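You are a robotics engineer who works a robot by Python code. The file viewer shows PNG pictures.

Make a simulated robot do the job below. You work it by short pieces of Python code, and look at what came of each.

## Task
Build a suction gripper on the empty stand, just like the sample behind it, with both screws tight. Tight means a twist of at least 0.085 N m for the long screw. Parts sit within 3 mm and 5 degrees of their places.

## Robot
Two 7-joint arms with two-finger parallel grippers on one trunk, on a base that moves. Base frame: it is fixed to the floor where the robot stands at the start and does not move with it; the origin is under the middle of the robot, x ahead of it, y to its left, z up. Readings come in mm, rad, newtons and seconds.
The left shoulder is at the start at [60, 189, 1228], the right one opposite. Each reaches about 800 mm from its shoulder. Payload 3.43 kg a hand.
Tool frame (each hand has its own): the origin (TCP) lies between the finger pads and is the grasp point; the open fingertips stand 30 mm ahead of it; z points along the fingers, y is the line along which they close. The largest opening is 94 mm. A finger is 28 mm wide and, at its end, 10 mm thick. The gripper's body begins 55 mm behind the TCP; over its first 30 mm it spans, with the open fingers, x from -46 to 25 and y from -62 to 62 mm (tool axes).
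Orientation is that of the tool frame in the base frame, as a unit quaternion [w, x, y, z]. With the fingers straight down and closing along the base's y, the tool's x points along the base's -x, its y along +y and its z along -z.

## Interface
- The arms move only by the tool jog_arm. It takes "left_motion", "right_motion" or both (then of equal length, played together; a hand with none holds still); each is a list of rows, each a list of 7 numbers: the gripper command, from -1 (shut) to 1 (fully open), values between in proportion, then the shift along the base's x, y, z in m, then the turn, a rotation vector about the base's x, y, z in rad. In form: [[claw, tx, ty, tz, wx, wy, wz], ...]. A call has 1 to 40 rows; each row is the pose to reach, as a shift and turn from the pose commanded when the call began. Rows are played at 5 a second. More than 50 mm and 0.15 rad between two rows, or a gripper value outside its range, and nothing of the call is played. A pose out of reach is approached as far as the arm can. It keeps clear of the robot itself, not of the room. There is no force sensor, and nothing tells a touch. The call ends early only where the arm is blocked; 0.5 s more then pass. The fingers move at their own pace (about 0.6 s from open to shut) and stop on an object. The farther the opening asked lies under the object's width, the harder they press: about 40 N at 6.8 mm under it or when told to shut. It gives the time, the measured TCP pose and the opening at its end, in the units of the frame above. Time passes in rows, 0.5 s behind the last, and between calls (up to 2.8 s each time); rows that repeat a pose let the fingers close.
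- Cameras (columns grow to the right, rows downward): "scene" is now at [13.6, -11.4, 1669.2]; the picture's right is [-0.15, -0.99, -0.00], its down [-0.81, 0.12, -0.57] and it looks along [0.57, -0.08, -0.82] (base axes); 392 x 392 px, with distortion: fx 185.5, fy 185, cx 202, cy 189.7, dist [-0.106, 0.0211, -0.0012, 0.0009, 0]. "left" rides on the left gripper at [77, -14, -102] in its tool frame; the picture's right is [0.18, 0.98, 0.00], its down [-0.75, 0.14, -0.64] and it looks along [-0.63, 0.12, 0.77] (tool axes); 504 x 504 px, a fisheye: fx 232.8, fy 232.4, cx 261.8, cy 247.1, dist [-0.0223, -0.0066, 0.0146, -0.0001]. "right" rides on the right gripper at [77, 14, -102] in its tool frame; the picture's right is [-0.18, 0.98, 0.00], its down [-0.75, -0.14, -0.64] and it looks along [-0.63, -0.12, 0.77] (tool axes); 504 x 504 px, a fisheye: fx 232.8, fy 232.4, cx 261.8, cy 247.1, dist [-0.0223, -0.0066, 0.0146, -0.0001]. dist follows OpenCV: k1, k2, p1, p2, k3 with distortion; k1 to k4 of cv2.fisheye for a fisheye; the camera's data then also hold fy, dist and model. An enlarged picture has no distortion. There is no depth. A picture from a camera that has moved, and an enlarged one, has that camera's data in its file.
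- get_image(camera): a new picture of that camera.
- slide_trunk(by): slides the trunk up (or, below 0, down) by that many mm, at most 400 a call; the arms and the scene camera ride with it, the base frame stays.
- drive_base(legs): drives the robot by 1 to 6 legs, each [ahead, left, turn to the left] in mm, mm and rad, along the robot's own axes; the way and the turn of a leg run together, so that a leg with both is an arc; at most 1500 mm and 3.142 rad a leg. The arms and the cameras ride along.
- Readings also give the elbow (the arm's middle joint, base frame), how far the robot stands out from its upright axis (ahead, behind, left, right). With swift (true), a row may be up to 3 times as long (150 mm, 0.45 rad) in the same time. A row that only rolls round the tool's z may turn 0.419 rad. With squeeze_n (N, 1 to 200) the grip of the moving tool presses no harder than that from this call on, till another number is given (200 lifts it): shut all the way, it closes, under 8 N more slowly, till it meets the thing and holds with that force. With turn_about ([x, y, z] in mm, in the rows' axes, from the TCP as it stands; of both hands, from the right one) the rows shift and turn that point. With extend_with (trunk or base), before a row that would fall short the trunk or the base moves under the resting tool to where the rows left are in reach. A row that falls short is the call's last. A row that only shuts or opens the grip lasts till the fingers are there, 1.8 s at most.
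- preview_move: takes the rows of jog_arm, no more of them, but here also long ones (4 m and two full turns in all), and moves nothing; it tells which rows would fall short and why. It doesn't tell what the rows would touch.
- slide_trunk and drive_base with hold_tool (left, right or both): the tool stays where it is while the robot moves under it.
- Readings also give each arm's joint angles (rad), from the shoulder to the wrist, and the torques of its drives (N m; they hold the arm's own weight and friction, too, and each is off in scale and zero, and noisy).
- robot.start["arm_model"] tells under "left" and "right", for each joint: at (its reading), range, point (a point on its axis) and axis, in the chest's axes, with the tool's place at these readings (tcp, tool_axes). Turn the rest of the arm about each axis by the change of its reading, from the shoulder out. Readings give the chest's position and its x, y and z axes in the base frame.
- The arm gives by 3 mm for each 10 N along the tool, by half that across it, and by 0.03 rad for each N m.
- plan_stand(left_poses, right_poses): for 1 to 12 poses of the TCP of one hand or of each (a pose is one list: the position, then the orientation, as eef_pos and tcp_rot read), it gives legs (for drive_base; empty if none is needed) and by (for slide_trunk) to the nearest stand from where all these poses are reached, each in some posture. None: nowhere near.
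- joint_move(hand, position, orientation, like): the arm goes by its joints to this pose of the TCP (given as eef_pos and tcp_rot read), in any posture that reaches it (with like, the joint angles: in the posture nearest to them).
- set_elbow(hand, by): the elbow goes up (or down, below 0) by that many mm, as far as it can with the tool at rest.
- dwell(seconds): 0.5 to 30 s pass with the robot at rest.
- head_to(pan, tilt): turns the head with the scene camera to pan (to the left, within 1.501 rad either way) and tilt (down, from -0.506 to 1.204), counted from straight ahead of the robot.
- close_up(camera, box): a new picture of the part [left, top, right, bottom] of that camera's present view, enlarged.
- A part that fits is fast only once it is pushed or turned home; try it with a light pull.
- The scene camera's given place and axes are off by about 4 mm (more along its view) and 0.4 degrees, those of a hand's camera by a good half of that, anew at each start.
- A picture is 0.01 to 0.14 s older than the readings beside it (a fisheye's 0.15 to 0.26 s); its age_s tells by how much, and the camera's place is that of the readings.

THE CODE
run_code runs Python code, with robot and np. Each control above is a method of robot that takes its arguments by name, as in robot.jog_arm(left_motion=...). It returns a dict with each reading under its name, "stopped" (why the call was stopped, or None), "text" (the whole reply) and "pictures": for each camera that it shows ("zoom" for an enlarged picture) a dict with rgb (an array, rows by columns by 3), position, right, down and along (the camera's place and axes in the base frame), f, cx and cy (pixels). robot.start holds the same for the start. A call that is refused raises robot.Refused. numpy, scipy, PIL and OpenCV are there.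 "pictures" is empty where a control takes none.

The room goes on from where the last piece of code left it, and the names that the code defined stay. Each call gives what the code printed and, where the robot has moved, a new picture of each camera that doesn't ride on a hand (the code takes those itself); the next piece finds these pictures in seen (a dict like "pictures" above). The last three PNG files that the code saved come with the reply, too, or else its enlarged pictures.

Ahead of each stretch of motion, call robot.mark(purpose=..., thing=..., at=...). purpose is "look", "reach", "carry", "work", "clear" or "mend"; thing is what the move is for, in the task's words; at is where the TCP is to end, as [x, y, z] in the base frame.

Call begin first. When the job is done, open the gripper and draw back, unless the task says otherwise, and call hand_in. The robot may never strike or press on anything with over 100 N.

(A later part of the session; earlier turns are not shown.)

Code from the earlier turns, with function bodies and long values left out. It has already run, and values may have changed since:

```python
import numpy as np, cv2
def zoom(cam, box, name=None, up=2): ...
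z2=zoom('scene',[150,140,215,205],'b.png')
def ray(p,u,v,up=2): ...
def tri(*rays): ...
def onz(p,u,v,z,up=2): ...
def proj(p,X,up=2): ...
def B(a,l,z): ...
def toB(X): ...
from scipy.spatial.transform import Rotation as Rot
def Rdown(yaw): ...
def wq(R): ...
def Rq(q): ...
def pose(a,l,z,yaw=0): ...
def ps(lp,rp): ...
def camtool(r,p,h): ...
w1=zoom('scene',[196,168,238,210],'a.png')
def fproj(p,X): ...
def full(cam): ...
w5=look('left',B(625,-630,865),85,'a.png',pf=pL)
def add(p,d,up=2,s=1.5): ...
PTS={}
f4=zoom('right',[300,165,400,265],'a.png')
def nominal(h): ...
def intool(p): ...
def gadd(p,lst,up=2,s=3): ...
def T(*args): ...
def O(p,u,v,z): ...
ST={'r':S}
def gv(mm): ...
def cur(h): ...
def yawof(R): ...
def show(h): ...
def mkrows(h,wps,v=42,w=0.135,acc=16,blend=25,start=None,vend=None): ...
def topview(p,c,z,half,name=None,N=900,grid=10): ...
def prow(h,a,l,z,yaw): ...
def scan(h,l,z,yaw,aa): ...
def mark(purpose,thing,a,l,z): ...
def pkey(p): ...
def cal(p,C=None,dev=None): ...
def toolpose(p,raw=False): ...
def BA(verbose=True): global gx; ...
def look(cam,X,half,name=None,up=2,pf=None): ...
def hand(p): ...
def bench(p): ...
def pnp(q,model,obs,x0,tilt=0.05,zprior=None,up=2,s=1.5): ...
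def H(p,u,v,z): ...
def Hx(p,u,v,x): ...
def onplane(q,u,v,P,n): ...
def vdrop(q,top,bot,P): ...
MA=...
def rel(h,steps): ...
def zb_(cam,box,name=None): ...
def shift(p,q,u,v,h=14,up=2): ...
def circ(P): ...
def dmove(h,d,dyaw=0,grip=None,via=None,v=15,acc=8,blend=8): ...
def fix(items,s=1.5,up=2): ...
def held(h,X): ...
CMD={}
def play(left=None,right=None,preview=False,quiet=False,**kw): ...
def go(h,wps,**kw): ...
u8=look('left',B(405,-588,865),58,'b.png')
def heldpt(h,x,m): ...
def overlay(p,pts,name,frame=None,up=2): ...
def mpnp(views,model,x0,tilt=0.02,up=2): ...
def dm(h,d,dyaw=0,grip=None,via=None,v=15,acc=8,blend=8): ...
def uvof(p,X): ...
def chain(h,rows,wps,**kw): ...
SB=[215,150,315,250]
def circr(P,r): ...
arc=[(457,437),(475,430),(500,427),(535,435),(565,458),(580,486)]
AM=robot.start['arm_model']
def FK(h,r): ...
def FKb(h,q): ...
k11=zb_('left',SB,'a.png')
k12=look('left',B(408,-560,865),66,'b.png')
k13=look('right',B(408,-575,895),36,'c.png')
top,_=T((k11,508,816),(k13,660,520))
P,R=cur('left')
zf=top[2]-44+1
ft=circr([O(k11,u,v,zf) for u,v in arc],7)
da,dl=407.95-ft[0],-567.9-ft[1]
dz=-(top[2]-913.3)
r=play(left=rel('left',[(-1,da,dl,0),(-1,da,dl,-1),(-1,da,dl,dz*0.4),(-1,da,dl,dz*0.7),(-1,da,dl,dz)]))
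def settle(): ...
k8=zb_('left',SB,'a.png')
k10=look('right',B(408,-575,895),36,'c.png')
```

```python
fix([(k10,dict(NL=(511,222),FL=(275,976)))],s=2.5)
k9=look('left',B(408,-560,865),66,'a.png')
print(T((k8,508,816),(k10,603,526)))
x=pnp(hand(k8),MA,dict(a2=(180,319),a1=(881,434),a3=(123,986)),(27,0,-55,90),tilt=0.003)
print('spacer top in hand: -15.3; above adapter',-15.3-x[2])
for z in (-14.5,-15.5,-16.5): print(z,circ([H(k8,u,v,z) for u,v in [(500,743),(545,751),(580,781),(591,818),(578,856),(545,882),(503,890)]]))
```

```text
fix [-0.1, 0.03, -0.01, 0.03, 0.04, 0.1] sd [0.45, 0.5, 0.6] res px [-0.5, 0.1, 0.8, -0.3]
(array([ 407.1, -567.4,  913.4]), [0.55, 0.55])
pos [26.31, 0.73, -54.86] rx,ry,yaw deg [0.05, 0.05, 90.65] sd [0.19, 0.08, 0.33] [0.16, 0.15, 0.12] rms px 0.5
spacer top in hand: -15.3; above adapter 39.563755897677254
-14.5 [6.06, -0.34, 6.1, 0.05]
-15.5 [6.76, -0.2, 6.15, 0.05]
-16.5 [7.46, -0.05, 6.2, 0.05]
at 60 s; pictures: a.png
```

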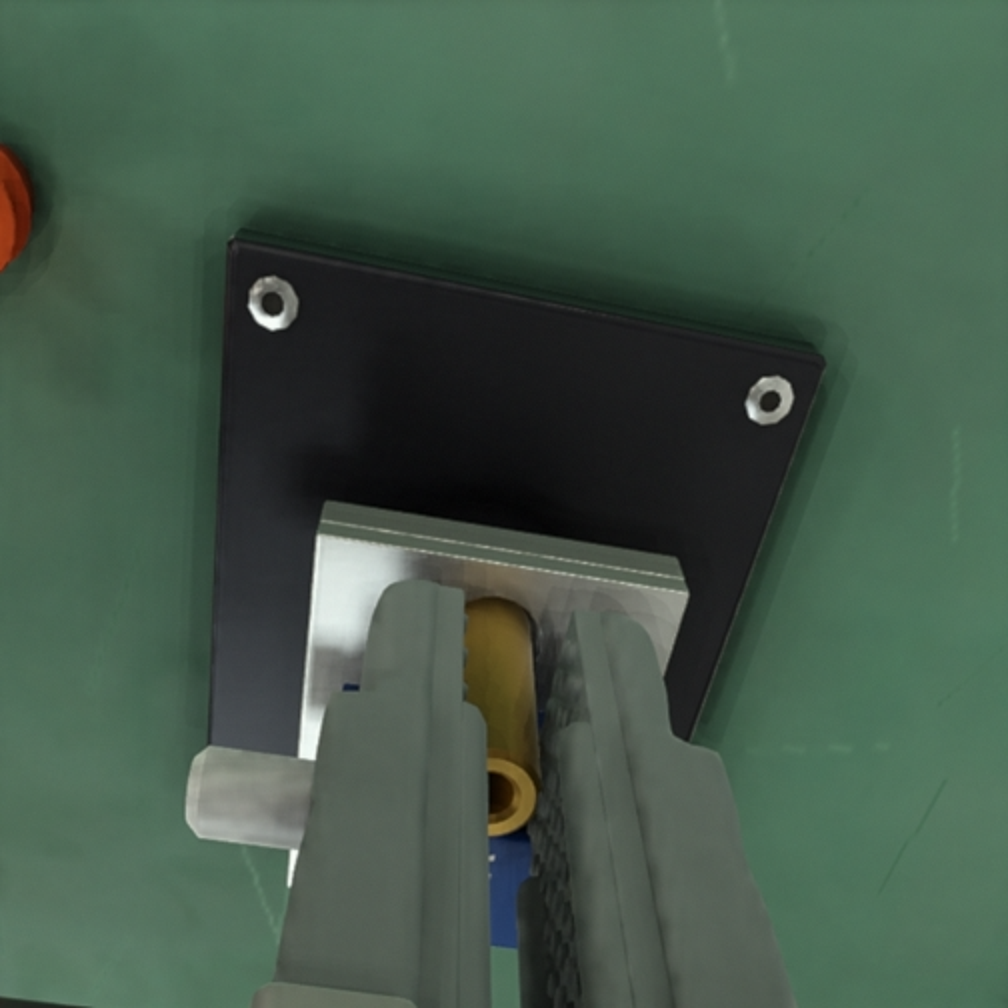

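```python
mark('clear','near spacer',408,-555,960)
CMD['left']=(B(407.5,-561.8,927.3),CMD['left'][1])
yw=10; sp=np.array([673.5,-152.3])-6*np.array([np.cos(np.radians(yw)),np.sin(np.radians(yw))])
rows=rel('left',[(gv(12),0,0,1.5),(gv(26),0,0,2)])
rows=chain('left',rows,[((407.5,-560,962),-90,None,14),((540,-360,965),-40,None),((sp[0]-5,sp[1]-10,935),yw,gv(36)),((sp[0],sp[1],903),yw,None,18)],blend=16,acc=12)
play(left=rows,preview=True)
print(np.round(np.array(rows)[:8]*[1,1e3,1e3,1e3,1,1,1],1).tolist())
mark('reach','far spacer',sp[0],sp[1],882)
r=play(left=rows); settle()
k3=look('left',B(673.5,-152.3,850),32,'a.png')
k14=look('right',B(408,-580,895),40,'b.png')
```

```text
22 rows; every row is in reach
[[-0.7, 0.0, 0.0, 1.5, 0.0, 0.0, 0.0], [-0.4, 0.0, 0.0, 2.0, 0.0, 0.0, 0.0], [-0.4, -0.1, 0.3, 7.9, -0.0, 0.0, 0.0], [-0.4, -0.4, 1.1, 21.4, -0.0, 0.0, 0.0], [-0.4, -0.0, 5.3, 31.1, -0.0, 0.0, 0.0], [-0.4, 2.4, 20.5, 34.9, -0.0, 0.0, 0.1], [-0.4, 7.0, 48.9, 35.3, -0.0, 0.0, 0.2], [-0.4, 12.9, 84.8, 35.8, -0.0, 0.0, 0.3]]
22 rows, t 65.6 stopped None
left TCP(bench) [668.16, -152.07, 905.29] yaw 10.17 tilt mrad [-3.5, 1.9] gap 36.3 read [ 667.1 -154.5  904. ] q [0.456, 1.283, 0.12, 1.225, -0.005, 0.511, -0.293] tau [-0.09, -16.41, -9.03, -2.44, -0.08, 0.05, -0.03]
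   meas-cmd [0.6 1.3 2.3] [1.9 3.5 2.9]
at 66 s; pictures: scene, a.png, b.png
```

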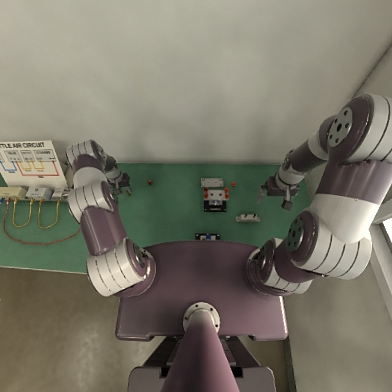

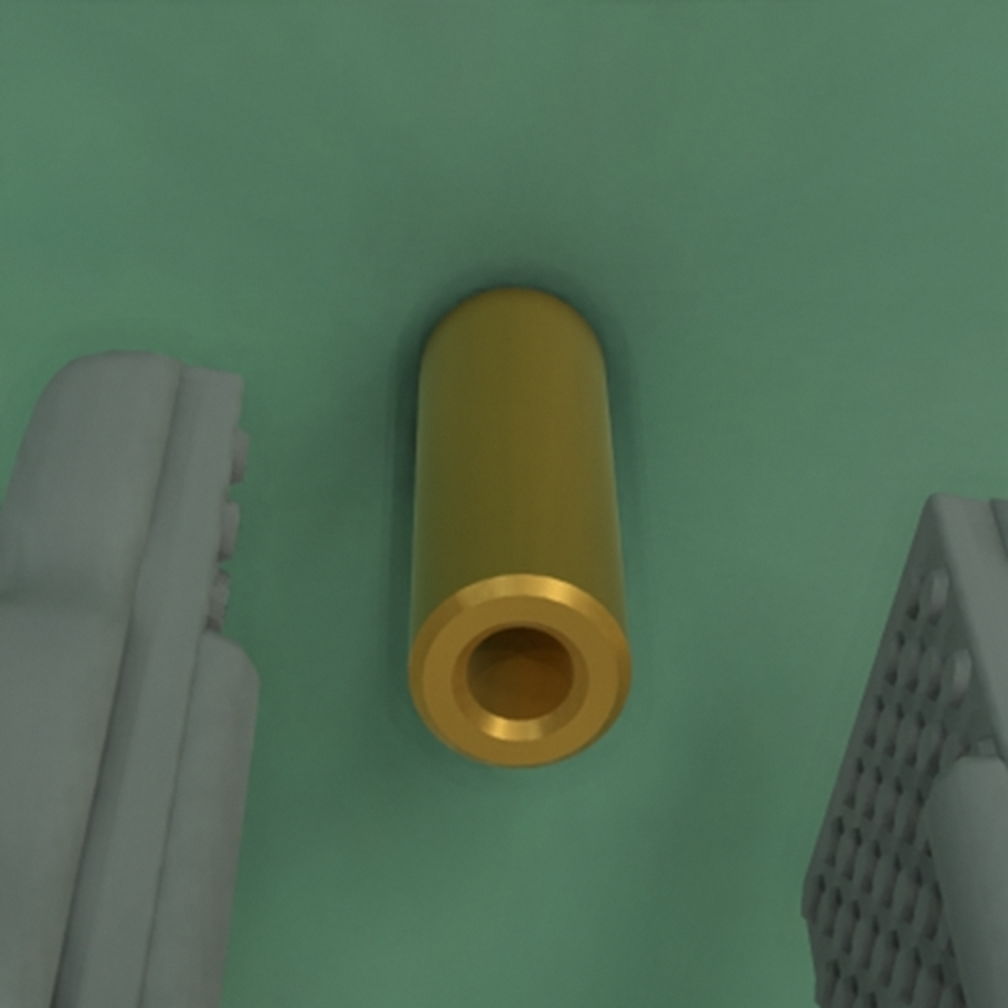

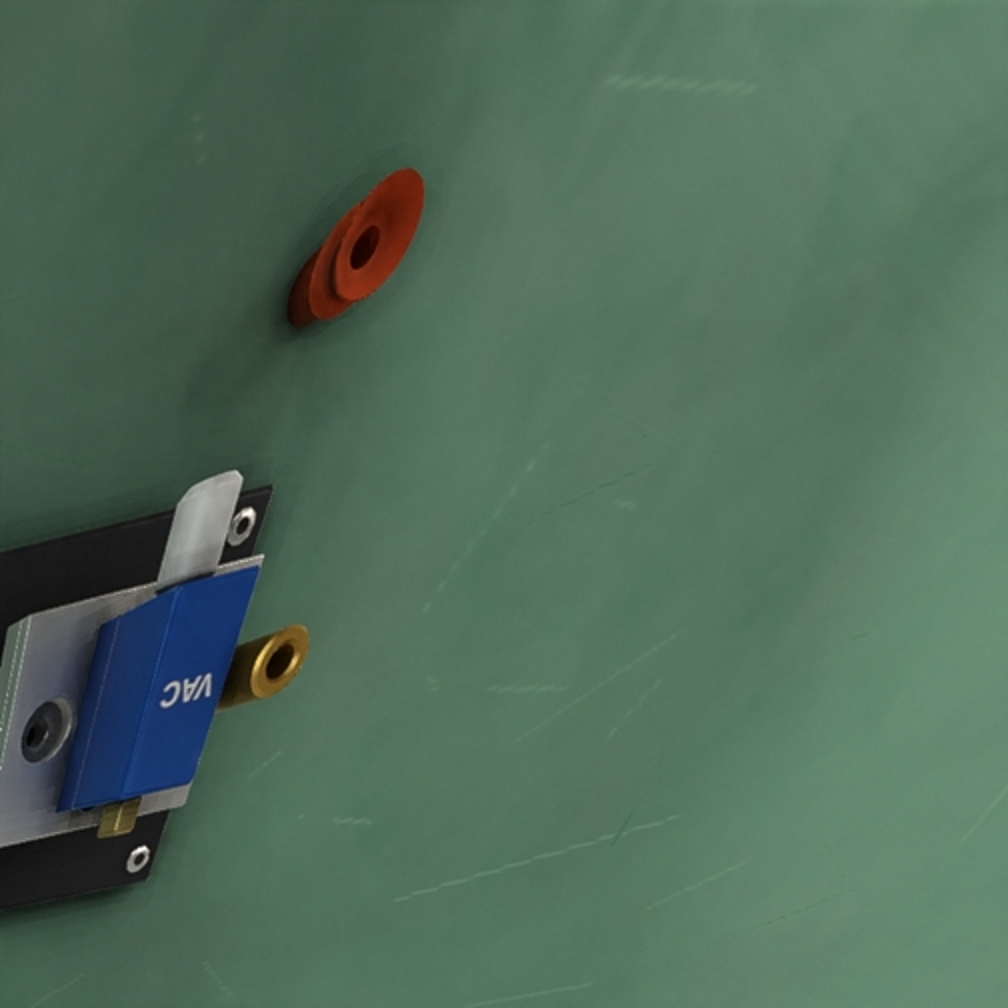

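```python
for z in (-36,-37.5,-39):
    print(z,'top',H(k3,520,681,z),'outer',circ([H(k3,u,v,z-0.9) for u,v in [(408,672),(632,674),(521,573),(440,602),(600,600)]]),'foot',circ([H(k3,u,v,z-43) for u,v in [(514,287),(421,362),(606,362),(452,305),(578,308)]]))
c=H(k3,520,681,-37.8)
d=Rot.from_euler('z',np.radians(10)).apply([c[0]-6,c[1],0]); print(d)
rows=dm('left',(d[0],d[1],-37.8+16.5),grip=gv(21),v=12)
rows[0][0]=gv(33); rows[1][0]=gv(27)
rows+=[[-1.0]+rows[-1][1:]]
r=play(left=rows)
k4=zb_('left',SB,'a.png')
```

```text
-36 top [  5.5  -0.2 -36. ] outer [5.48, -0.22, 6.92, 0.03] foot [5.36, -0.31, 6.93, 0.09]
-37.5 top [  6.4  -0.  -37.5] outer [6.36, -0.04, 7.0, 0.03] foot [6.04, -0.17, 6.98, 0.09]
-39 top [  7.3   0.1 -39. ] outer [7.24, 0.15, 7.07, 0.03] foot [6.71, -0.03, 7.04, 0.09]
[0.6 0.1 0. ]
5 rows, t 67.7 stopped None
left TCP(bench) [668.25, -154.64, 882.06] yaw 10.08 tilt mrad [-1.4, -1.5] gap 13.0 read [ 668.4 -153.1  882.2] q [0.457, 1.354, 0.117, 1.162, 0.003, 0.506, -0.3] tau [0.04, -16.92, -8.92, -2.6, -0.01, -0.01, 0.0]
   meas-cmd [-0.1 -1.7 -0.2] [-2.   0.5  0.6]
at 68 s; pictures: scene, a.png
```

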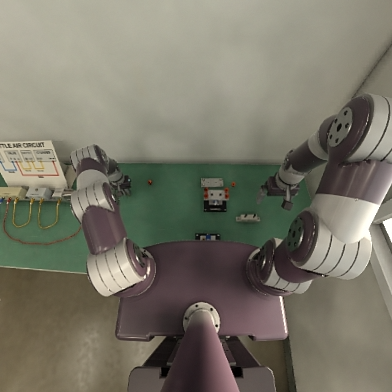

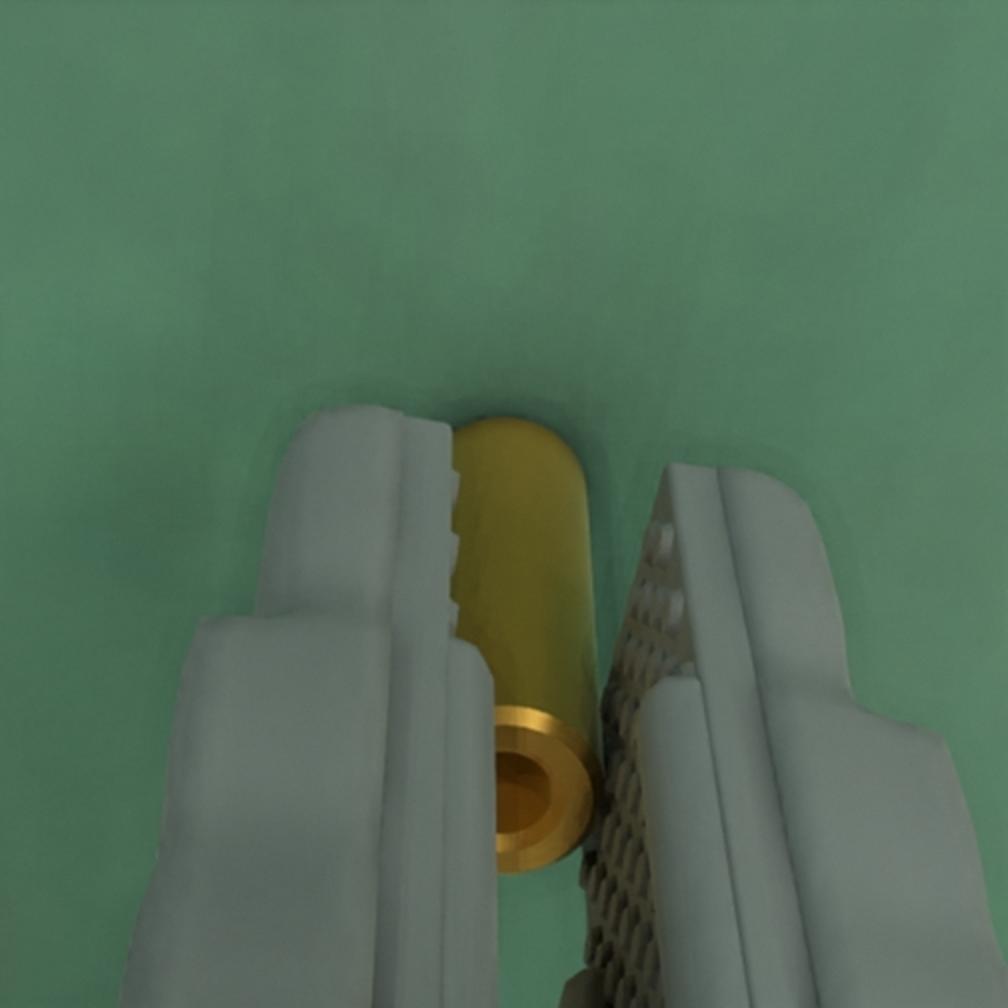

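```python
mark('carry','far spacer',407.6,-615.5,929)
rows=go('left',[((664,-160,935),14,None,20),((505,-470,955),65,None),((478,-622,952),88,None),((407.6,-619,945),90,None,22),((407.6,-615.5,939),90,None,8)],blend=30,acc=12)
play(left=rows,preview=True)
r=play(left=rows); settle()
k5=zb_('left',SB,'a.png')
k6=look('left',B(408,-618,865),66,'b.png')
k7=look('right',B(408,-605,890),32,'c.png')
```

```text
22 rows; every row is in reach
22 rows, t 72.7 stopped None
left TCP(bench) [408.02, -615.4, 939.59] yaw 89.87 tilt mrad [-2.0, 2.1] gap 13.0 read [ 408.3 -615.4  939.1] q [-0.988, 0.737, 0.595, 1.838, 0.03, -0.026, 2.508] tau [-0.08, -12.0, -6.31, 0.19, 0.01, -0.08, -0.04]
   meas-cmd [0.4 0.1 0.6] [ 2.1  2.  -2.3]
at 73 s; pictures: scene, a.png, b.png, c.png
```

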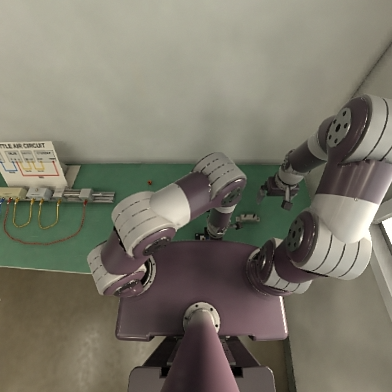

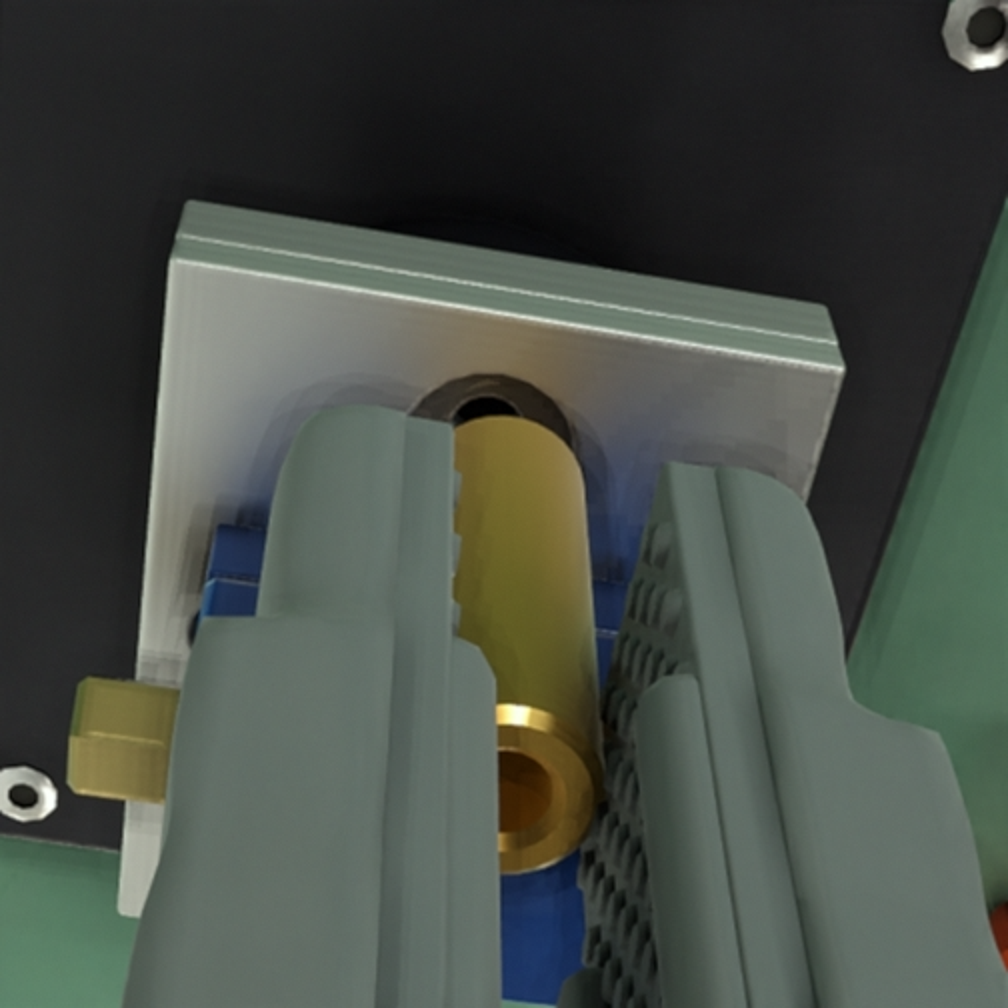

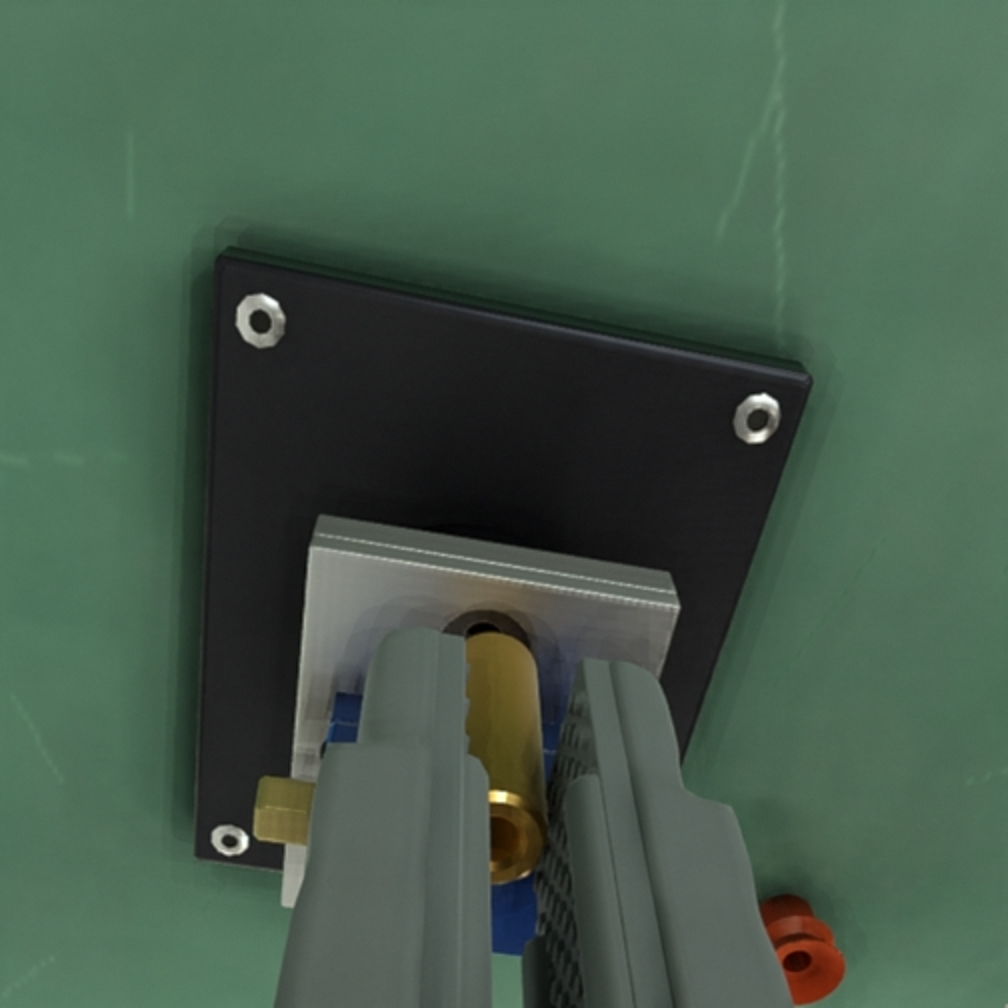

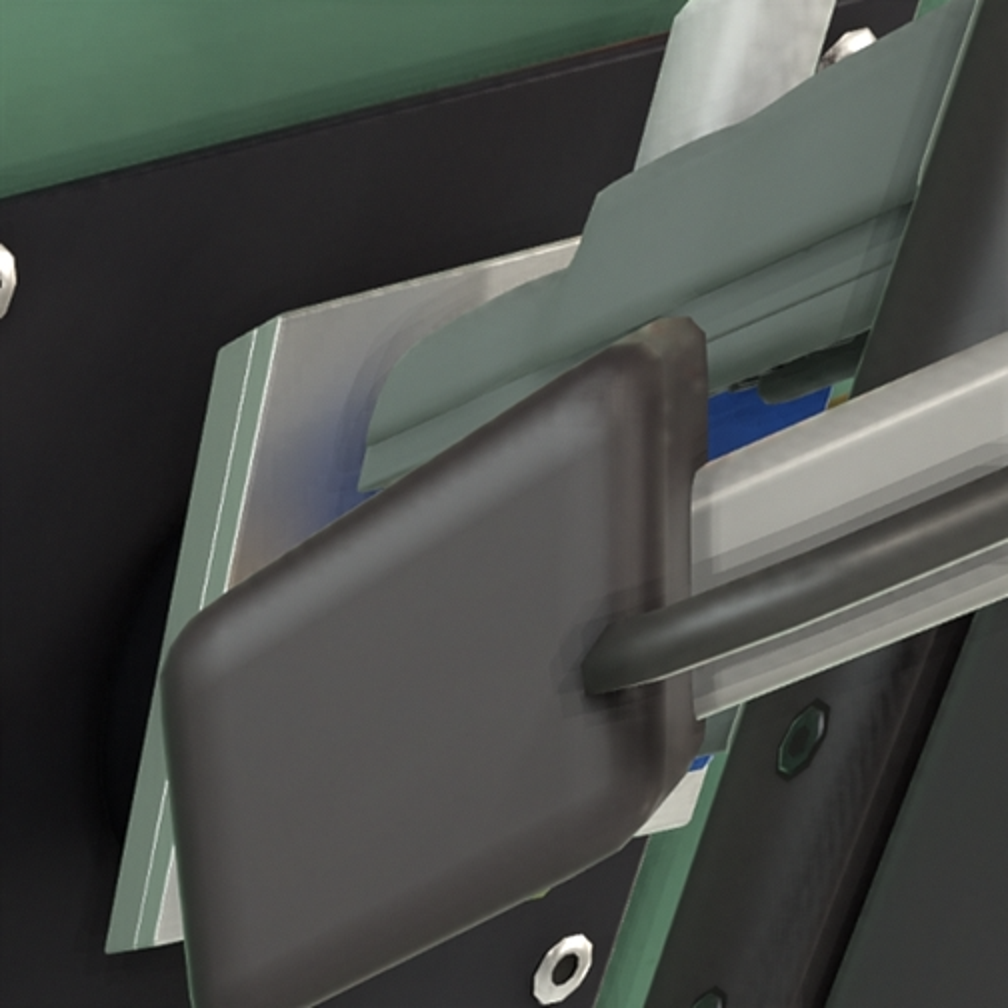

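```python
fix([(k6,dict(FR=(260,321),NR=(757,418),FL=(230,840))),(k5,dict(FL=(24,795)))])
xa3=pnp(bench(k5),MA,dict(a4=(172,257),a3=(845,370),a1=(118,913)),(408,-589,874.6),tilt=0.002,zprior=(874.6,0.3))
cb=xa3[:3]+Rot.from_rotvec([0,0,xa3[5]]).apply(MA['cbR']); print('cb',cb,circr([O(k5,u,v,874.6) for u,v in [(410,414),(440,386),(485,373),(530,384),(562,412),(577,447)]],7.6))
P,R=cur('left'); tp=toB(P); print('tcp',tp)
arc=[(456,428),(478,418),(502,415),(538,423),(568,446),(584,475)]
for z in (-15,-16):
    print(z,'top',circ([O(k5,u,v,tp[2]+z) for u,v in [(497,725),(545,735),(582,765),(593,802),(580,840),(548,865),(505,873)]]),'foot',circ([O(k5,u,v,tp[2]+z-43) for u,v in arc]),circr([O(k5,u,v,tp[2]+z-43) for u,v in arc],7))
```

```text
fix [-1.15, 0.18, 0.14, -0.01, 0.62, -0.76] sd [0.25, 0.26, 0.37] res px [1.7, -0.8, 0.4, 2.1, -0.5, 0.4, -0.8, -0.7]
pos [407.76, -588.7, 874.75] rx,ry,yaw deg [-0.02, 0.02, 0.39] sd [0.08, 0.14, 0.23] [0.11, 0.11, 0.12] rms px 0.8
cb [ 407.9 -609.7  874.8] [407.88, -609.57, 0.05]
tcp [ 406.8 -614.7  940. ]
-15 top [407.21, -609.64, 6.09, 0.08] foot [406.89, -610.15, 6.98, 0.04] [406.89, -610.13, 0.04]
-16 top [407.06, -608.95, 6.14, 0.08] foot [406.78, -609.65, 7.02, 0.04] [406.77, -609.67, 0.04]
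at 73 s; pictures: none, as the robot has not moved
```

```python
da,dl=1.05,0.1
r=play(left=rel('left',[(-1,da,dl,-1),(-1,da,dl,-3.5),(-1,da,dl,-6.5),(-1,da,dl,-9.5),(-1,da,dl,-11.8)])); settle()
k8=zb_('left',SB,'a.png')
```

```text
5 rows, t 74.6 stopped None
left TCP(bench) [408.82, -616.32, 931.01] yaw 89.83 tilt mrad [-1.7, 3.7] gap 13.0 read [ 407.9 -616.7  930. ] q [-0.986, 0.771, 0.595, 1.815, 0.045, -0.035, 2.492] tau [0.29, -10.62, -6.01, -0.04, -0.05, -0.28, 0.01]
   meas-cmd [ 0.1 -0.9  3.7] [ 3.2  1.3 -2.4]
at 75 s; pictures: scene, a.png
```

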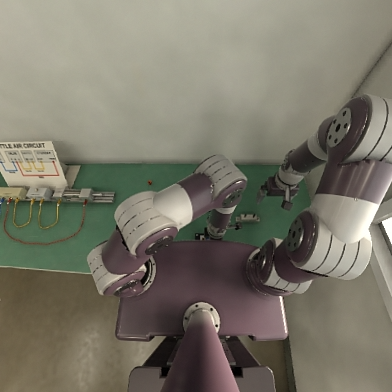

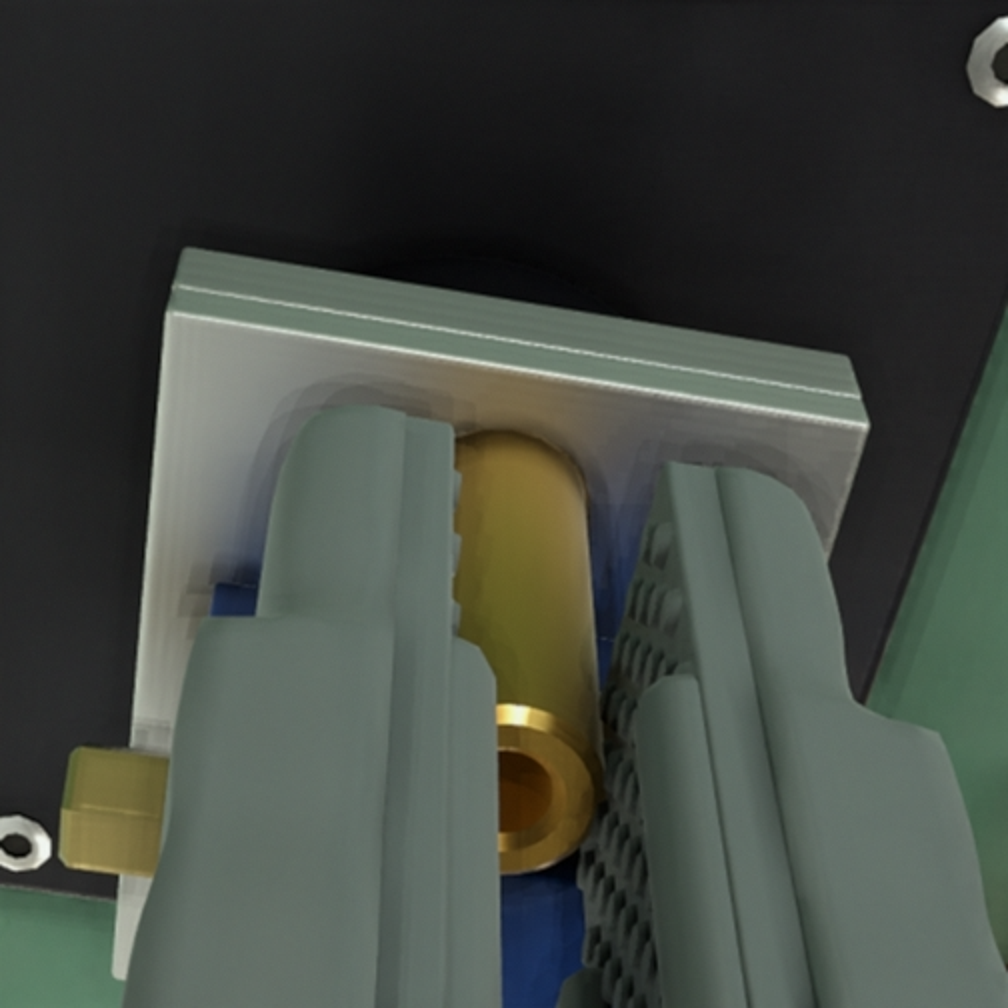

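```python
x=pnp(hand(k8),MA,dict(a4=(169,311),a3=(869,427),a1=(113,977)),(27,0,-55,-90),tilt=0.003)
m1=look('scene',B(745,-255,835),45,'a.png')
m2=look('scene',B(750,-650,835),110,'b.png')
m3=look('right',B(536,-798,860),50,'c.png')
print('cupB',O(z2,232,318,845),'cupC',T((w1,725,173),(w5,294,905),(f4,209,876)))
for k in ('lp_NL','lp_FL','lp_NR','lp_FR','lhL','lhR'): print(k,toB(PTS[k]))
```

```text
pos [26.2, -0.26, -55.68] rx,ry,yaw deg [0.06, 0.1, -89.48] sd [0.19, 0.08, 0.33] [0.16, 0.15, 0.12] rms px 0.7
cupB [ 748.2 -259.4  845. ] cupC (array([ 742.2, -734.8,  843.4]), [0.66, 0.32, 0.37])
lp_NL [ 729.  -555.2  831.8]
lp_FL [ 782.7 -553.9  831. ]
lp_NR [ 732.1 -678.5  831. ]
lp_FR [ 785.5 -677.5  831.2]
lhL [ 756.7 -595.3  831.5]
lhR [ 757.8 -637.3  831.4]
at 75 s; pictures: a.png, b.png, c.png
```

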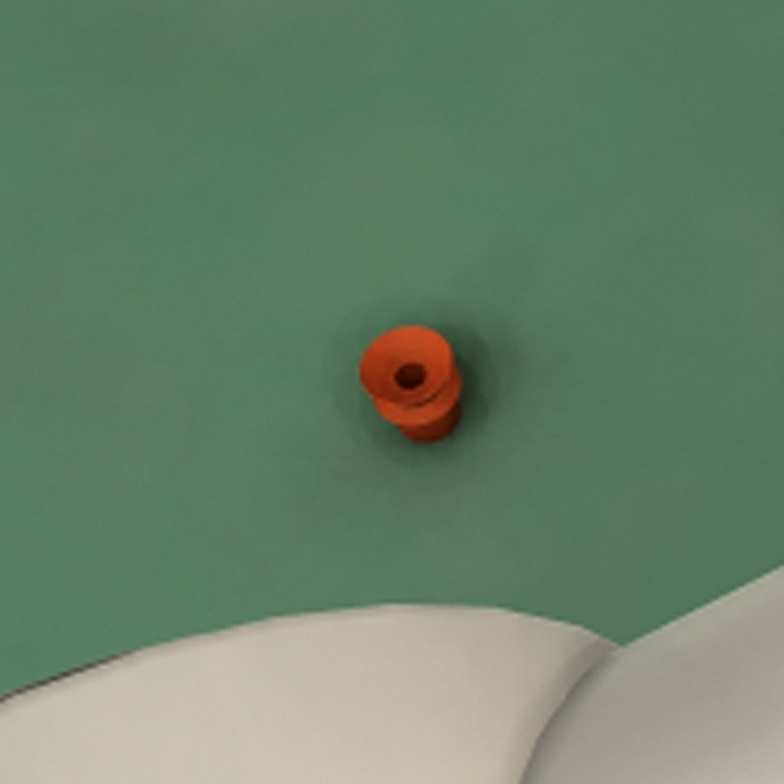

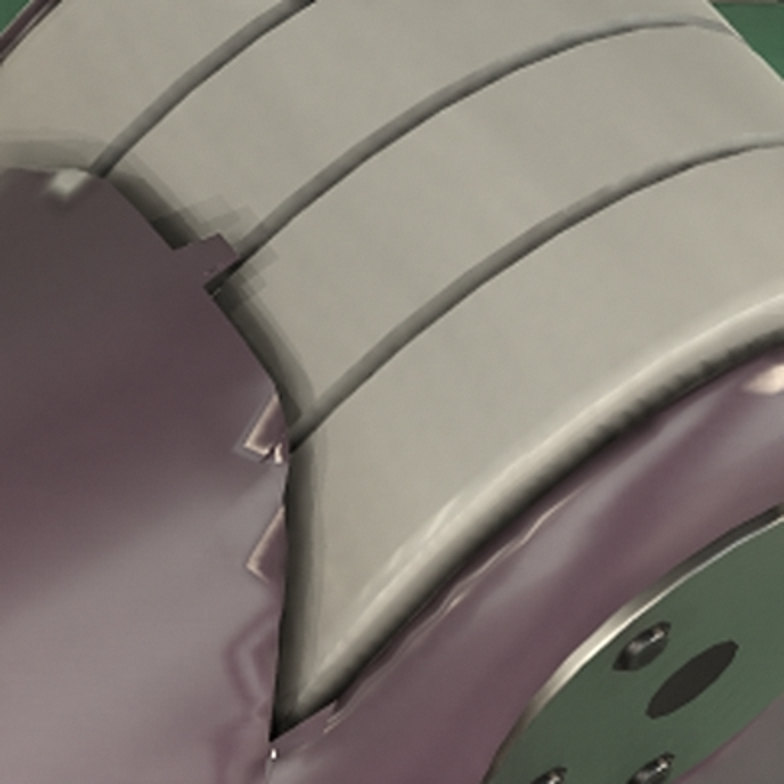

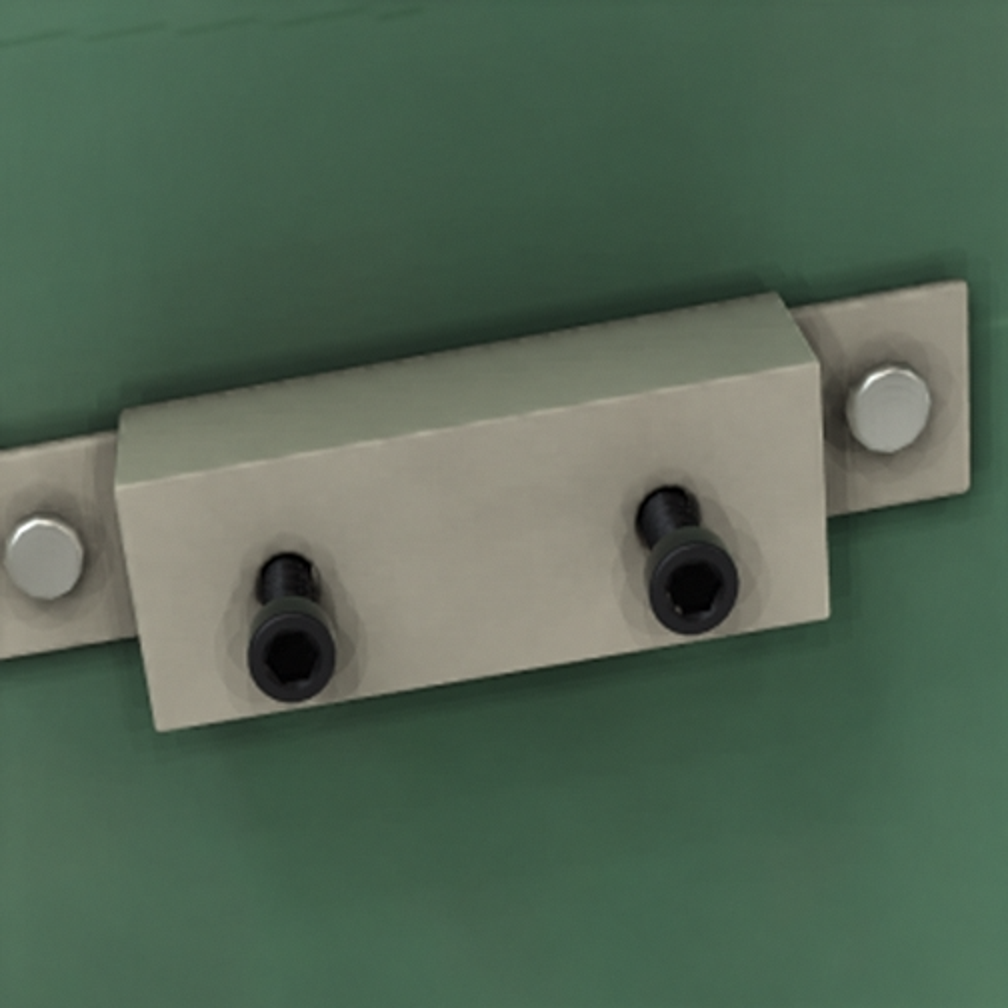

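```python
cb_=O(m1,406,365,845); print(cb_)
mark('reach','long plate',757.3,-616.3,853)
CMD['left']=(B(408.2,-615.8,928.2),CMD['left'][1]); CMD['right']=cur('right')
rl=rel('left',[(gv(12),0,0,1.5),(gv(26),0,0,2)])
rl=chain('left',rl,[((408.2,-615.8,972),90,None,14),((560,-420,972),50,None),((742,-265,925),12,gv(42)),((cb_[0],cb_[1],885),10,None,18)],blend=16,acc=12)
rr=go('right',[((600,-790,1080),30,None,25),((740,-660,985),82,gv(78)),((757.3,-616.3,925),91.3,None,25),((757.3,-616.3,885),91.3,None,15)],blend=30,acc=10)
print(len(rl),len(rr))
play(left=rl,right=rr,preview=True)
r=play(left=rl,right=rr); settle()
m4=look('left',B(cb_[0],cb_[1],838),30,'a.png')
m5=look('right',B(757,-620,831),80,'b.png')
```

```text
[ 748.9 -260.8  845. ]
22 22
22 rows; every row is in reach
22 rows, t 80.8 stopped None
left TCP(bench) [749.8, -260.09, 885.22] yaw 10.45 tilt mrad [1.5, -3.4] gap 42.4 read [ 749.5 -259.8  885.2] q [0.201, 1.531, -0.037, 0.967, 0.007, 0.677, -0.042] tau [0.16, -17.53, -9.7, -3.21, -0.06, 0.06, 0.0]
right TCP(bench) [757.68, -615.83, 885.59] yaw 91.18 tilt mrad [-0.0, -1.4] gap 79.1 read [ 755.5 -614.7  885. ] q [-0.241, 1.48, 0.138, 0.78, -0.002, 0.74, -1.337] tau [-0.47, -16.35, -8.91, -4.27, 0.1, -0.03, 0.06]
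   meas-cmd [0.9 0.8 0.2] [-3.4 -1.5  7.8]
   meas-cmd [0.4 0.5 0.6] [-1.4  0.  -2.1]
at 81 s; pictures: scene, a.png, b.png
```

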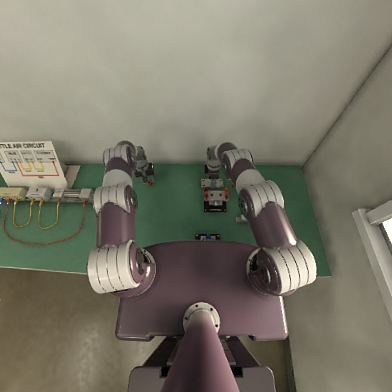

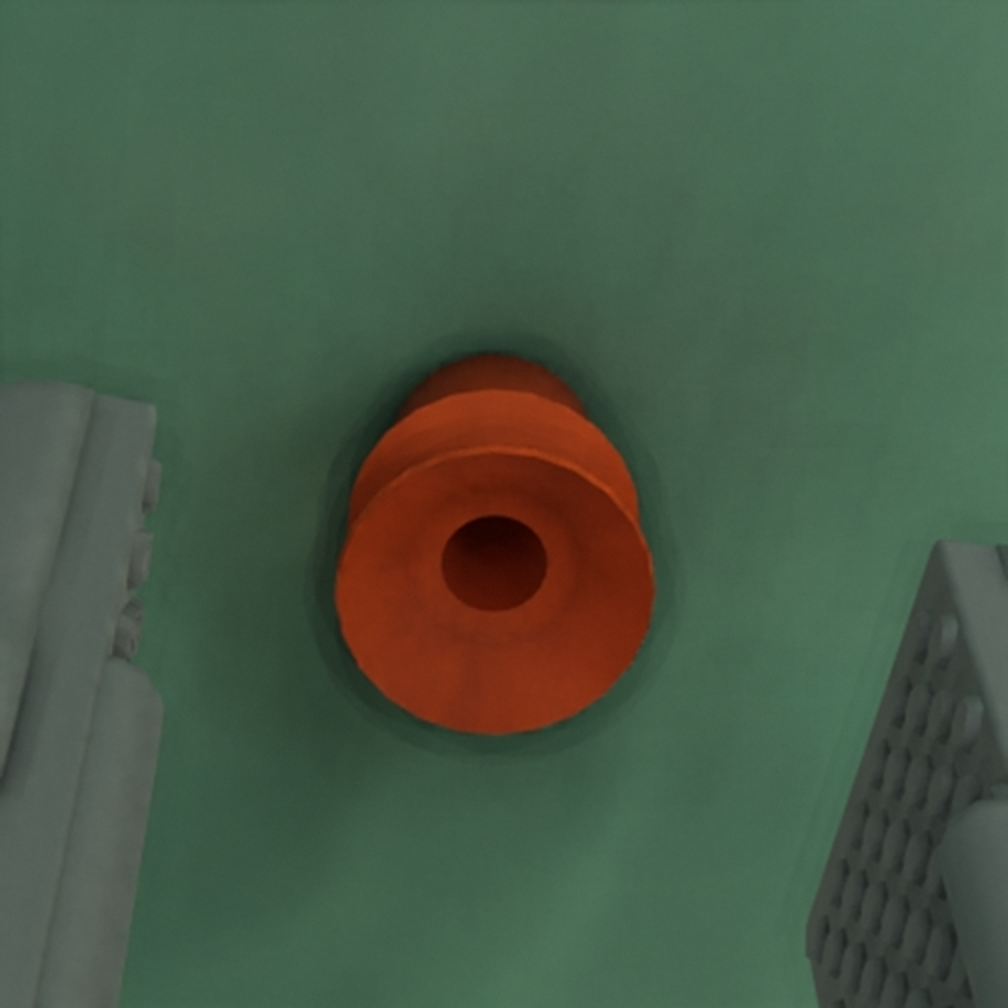

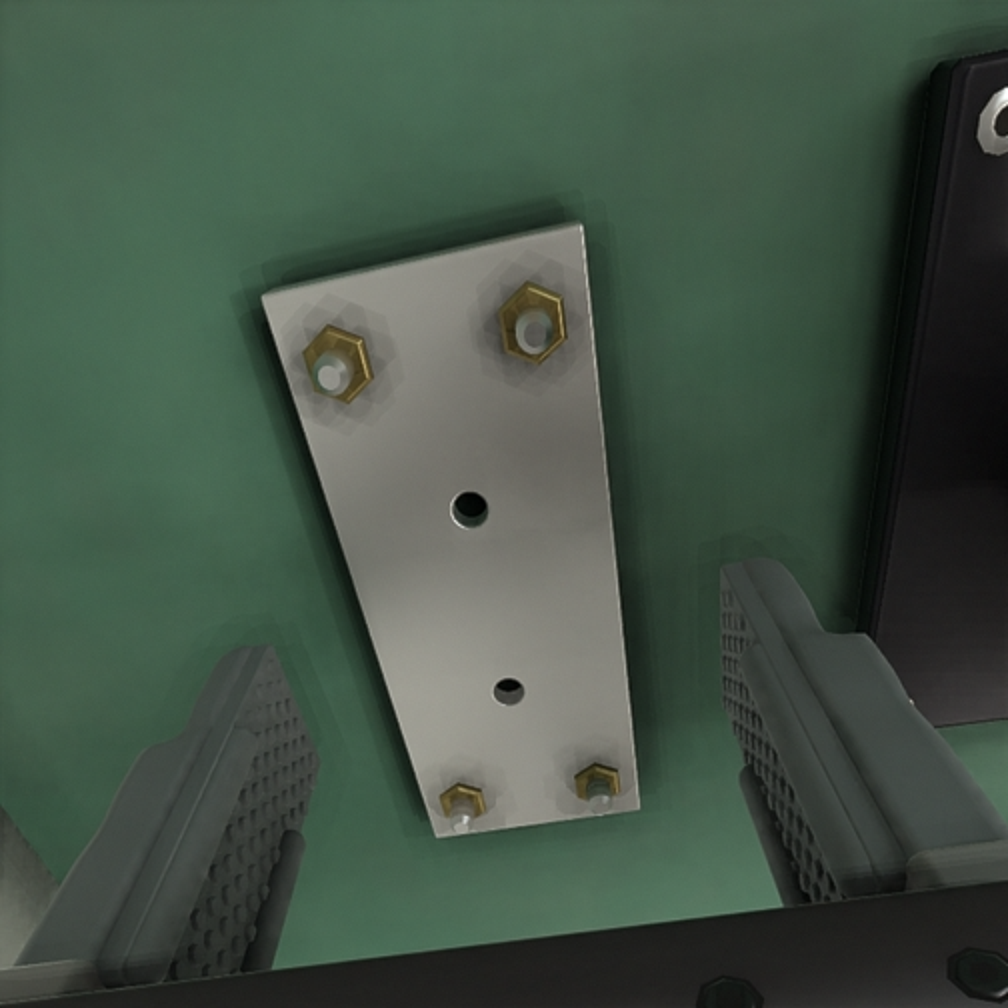

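```python
o5=dict(lp_FR=(262,297),lp_NR=(582,224),lp_NL=(640,809),lp_FL=(437,837),lhR=(469,510),lhL=(509,692))
add(m5,o5,s=1.5); add(k12,dict(NL=(273,301),FL=(773,398)),s=1.2); add(k6,dict(FR=(260,321),NR=(757,418),FL=(230,840)),s=1.2)
add(u8,dict(NR=(183,233),NL=(835,384),FR=(161,779),FL=(660,865)),s=1.2)
old=np.mean([PTS[k] for k in ('FL','FR','NL','NR')],0)
BA(verbose=['FL','FR','NL','NR']+list(o5))
sh=np.mean([PTS[k] for k in ('FL','FR','NL','NR')],0)-old; print('shift',toB(sh))
for k in list(PTS):
    if k.startswith('A'): PTS[k]=PTS[k]+sh
ML=dict(lp_FL=(26.8,61.8,0),lp_NL=(-26.8,61.8,0),lp_NR=(-26.8,-61.8,0),lp_FR=(26.8,-61.8,0),lhL=(0,21,0),lhR=(0,-21,0))
xl=pnp(hand(m5),ML,o5,(0,0,-54,-90),tilt=0.004)
print('TCP',toB(cur('right')[0]),toB(cur('left')[0]))
for z in (-39,-40.5,-42):
    print(z,'lip',circ([H(m4,u,v,z) for u,v in [(335,590),(654,592),(494,448),(496,736),(380,495),(610,495),(385,695),(608,695)]]))
for z in (-47,-50): print(z,'bellow',circ([H(m4,u,v,z) for u,v in [(349,515),(638,515),(494,388),(390,428),(598,428)]]))
print('base',circ([H(m4,u,v,-62) for u,v in [(405,405),(440,367),(494,352),(548,368),(583,408)]]))
```

```text
rms 0.44 0.43 grip [ 13.9  48.1  29.8  13.8  51.8  30.5  24.2  21.9 -64.2  24.5  39.7 -64.4]
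left [-3.55, 0.42, 0.16] [0.01, -1.65, 2.17] sd [0.21, 0.37, 0.71] [1.41, 1.1, 0.97]
right [0.59, -0.49, 2.64] [-1.29, 2.3, -0.97] sd [0.19, 0.36, 0.71] [1.31, 1.14, 0.99]
scene [0.02, -0.15, 0.18] [1.89, 4.37, 3.84] sd [1.93, 1.86, 1.45] [1.93, 2.01, 1.47]
FL [451.23, -536.4, 831.32]
FR [450.79, -640.48, 831.5]
NL [367.32, -536.16, 831.14]
NR [366.86, -640.04, 831.14]
lhL [758.51, -595.39, 829.59]
lhR [759.64, -637.55, 829.5]
lp_FL [784.53, -553.83, 829.18]
lp_FR [787.21, -677.74, 829.38]
lp_NL [730.85, -555.24, 829.64]
lp_NR [733.58, -678.98, 829.08]
pose dev [('l', [-0.5, 0.4, -0.7, 0.9, 0.9, -0.3]), ('l', [1.3, -0.5, -1.1, -0.4, -0.3, -0.0]), ('l', [-0.4, 1.4, 1.7, 0.4, 0.1, 0.2]), ('l', [-1.0, 0.7, 0.7, 0.4, 0.3, -0.3]), ('l', [0.6, -0.3, 0.1, -0.2, -0.2, 0.0]), ('l', [-0.5, -1.6, 0.6, -0.4, 0.1, -0.6]), ('l', [0.0, -0.6, -0.6, 0.0, -0.2, 1.5]), ('l', [0.2, -1.0, 0.3, -0.7, -0.3, -0.3]), ('l', [-0.1, 0.1, -0.0, 0.0, 0.1, -0.6]), ('l', [0.4, 0.0, -0.5, -0.0, -0.1, 0.1]), ('r', [0.3, 1.1, -0.1, 0.6, -0.1, 0.8]), ('r', [0.5, 0.3, 0.2, 0.3, -0.5, -0.3]), ('r', [0.5, -0.2, -0.1, -0.4, -0.1, 0.0]), ('r', [-1.4, 0.2, -0.1, 0.1, 0.3, 0.2]), ('s', [-0.1, 0.0, 0.2, 0.3, -0.2, -0.2]), ('s', [0.1, 0.0, -0.2, -0.4, -0.0, 0.1])]
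shift [ 1.   0.3 -1.5]
pos [-1.29, -2.34, -55.45] rx,ry,yaw deg [0.01, -0.02, -89.93] sd [0.15, 0.13, 0.41] [0.22, 0.2, 0.13] rms px 0.5
TCP [ 756.7 -615.3  885.3] [ 749.9 -260.1  885.2]
-39 lip [-0.92, -0.65, 9.69, 0.09]
-40.5 lip [-0.12, -0.47, 9.8, 0.09]
-42 lip [0.68, -0.3, 9.9, 0.09]
-47 bellow [-1.71, -0.81, 9.1, 0.02]
-50 bellow [-0.22, -0.48, 9.29, 0.02]
base [-0.05, -0.31, 6.59, 0.01]
at 81 s; pictures: none, as the robot has not moved
```

```python
ZT=821.15
rl=dm('left',(0.35,-0.3,-24.5),-0.2,grip=gv(28),v=12); rl[0][0]=gv(40); rl[1][0]=gv(35)
rr=dm('right',(2.35,-1.25,-32.0),0.05,grip=gv(62),v=12,acc=6); rr[0][0]=gv(76)
print(len(rl),len(rr))
n=max(len(rl),len(rr)); rl+= [rl[-1]]*(n-len(rl))
rl+=[[-1.0]+rl[-1][1:]]*2; rr+=[[gv(57)]+rr[-1][1:],[-1.0]+rr[-1][1:]]
r=play(left=rl,right=rr); settle()
LB=[160,60,370,270]
m6=zb_('left',SB,'a.png')
m7=zb_('right',LB,'b.png')
```

```text
4 5
7 rows, t 84.1 stopped None
left TCP(bench) [750.68, -259.84, 860.04] yaw 9.88 tilt mrad [-4.0, -2.6] gap 17.3 read [ 749.2 -261.2  859.7] q [0.199, 1.632, -0.054, 0.859, 0.002, 0.707, -0.044] tau [0.0, -17.32, -9.35, -3.15, -0.03, -0.01, 0.02]
right TCP(bench) [759.03, -616.21, 854.04] yaw 91.16 tilt mrad [0.2, -4.7] gap 53.5 read [ 757.9 -617.   854.2] q [-0.239, 1.642, 0.075, 0.639, -0.005, 0.784, -1.337] tau [-1.07, -16.0, -8.72, -4.33, 0.16, 0.07, 0.2]
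   meas-cmd [ 1.2  1.1 -0.5] [-1.8  4.4 -0.5]
   meas-cmd [-0.7  1.2  0.9] [-4.3 -0.2 -2.8]
at 85 s; pictures: scene, a.png, b.png
```

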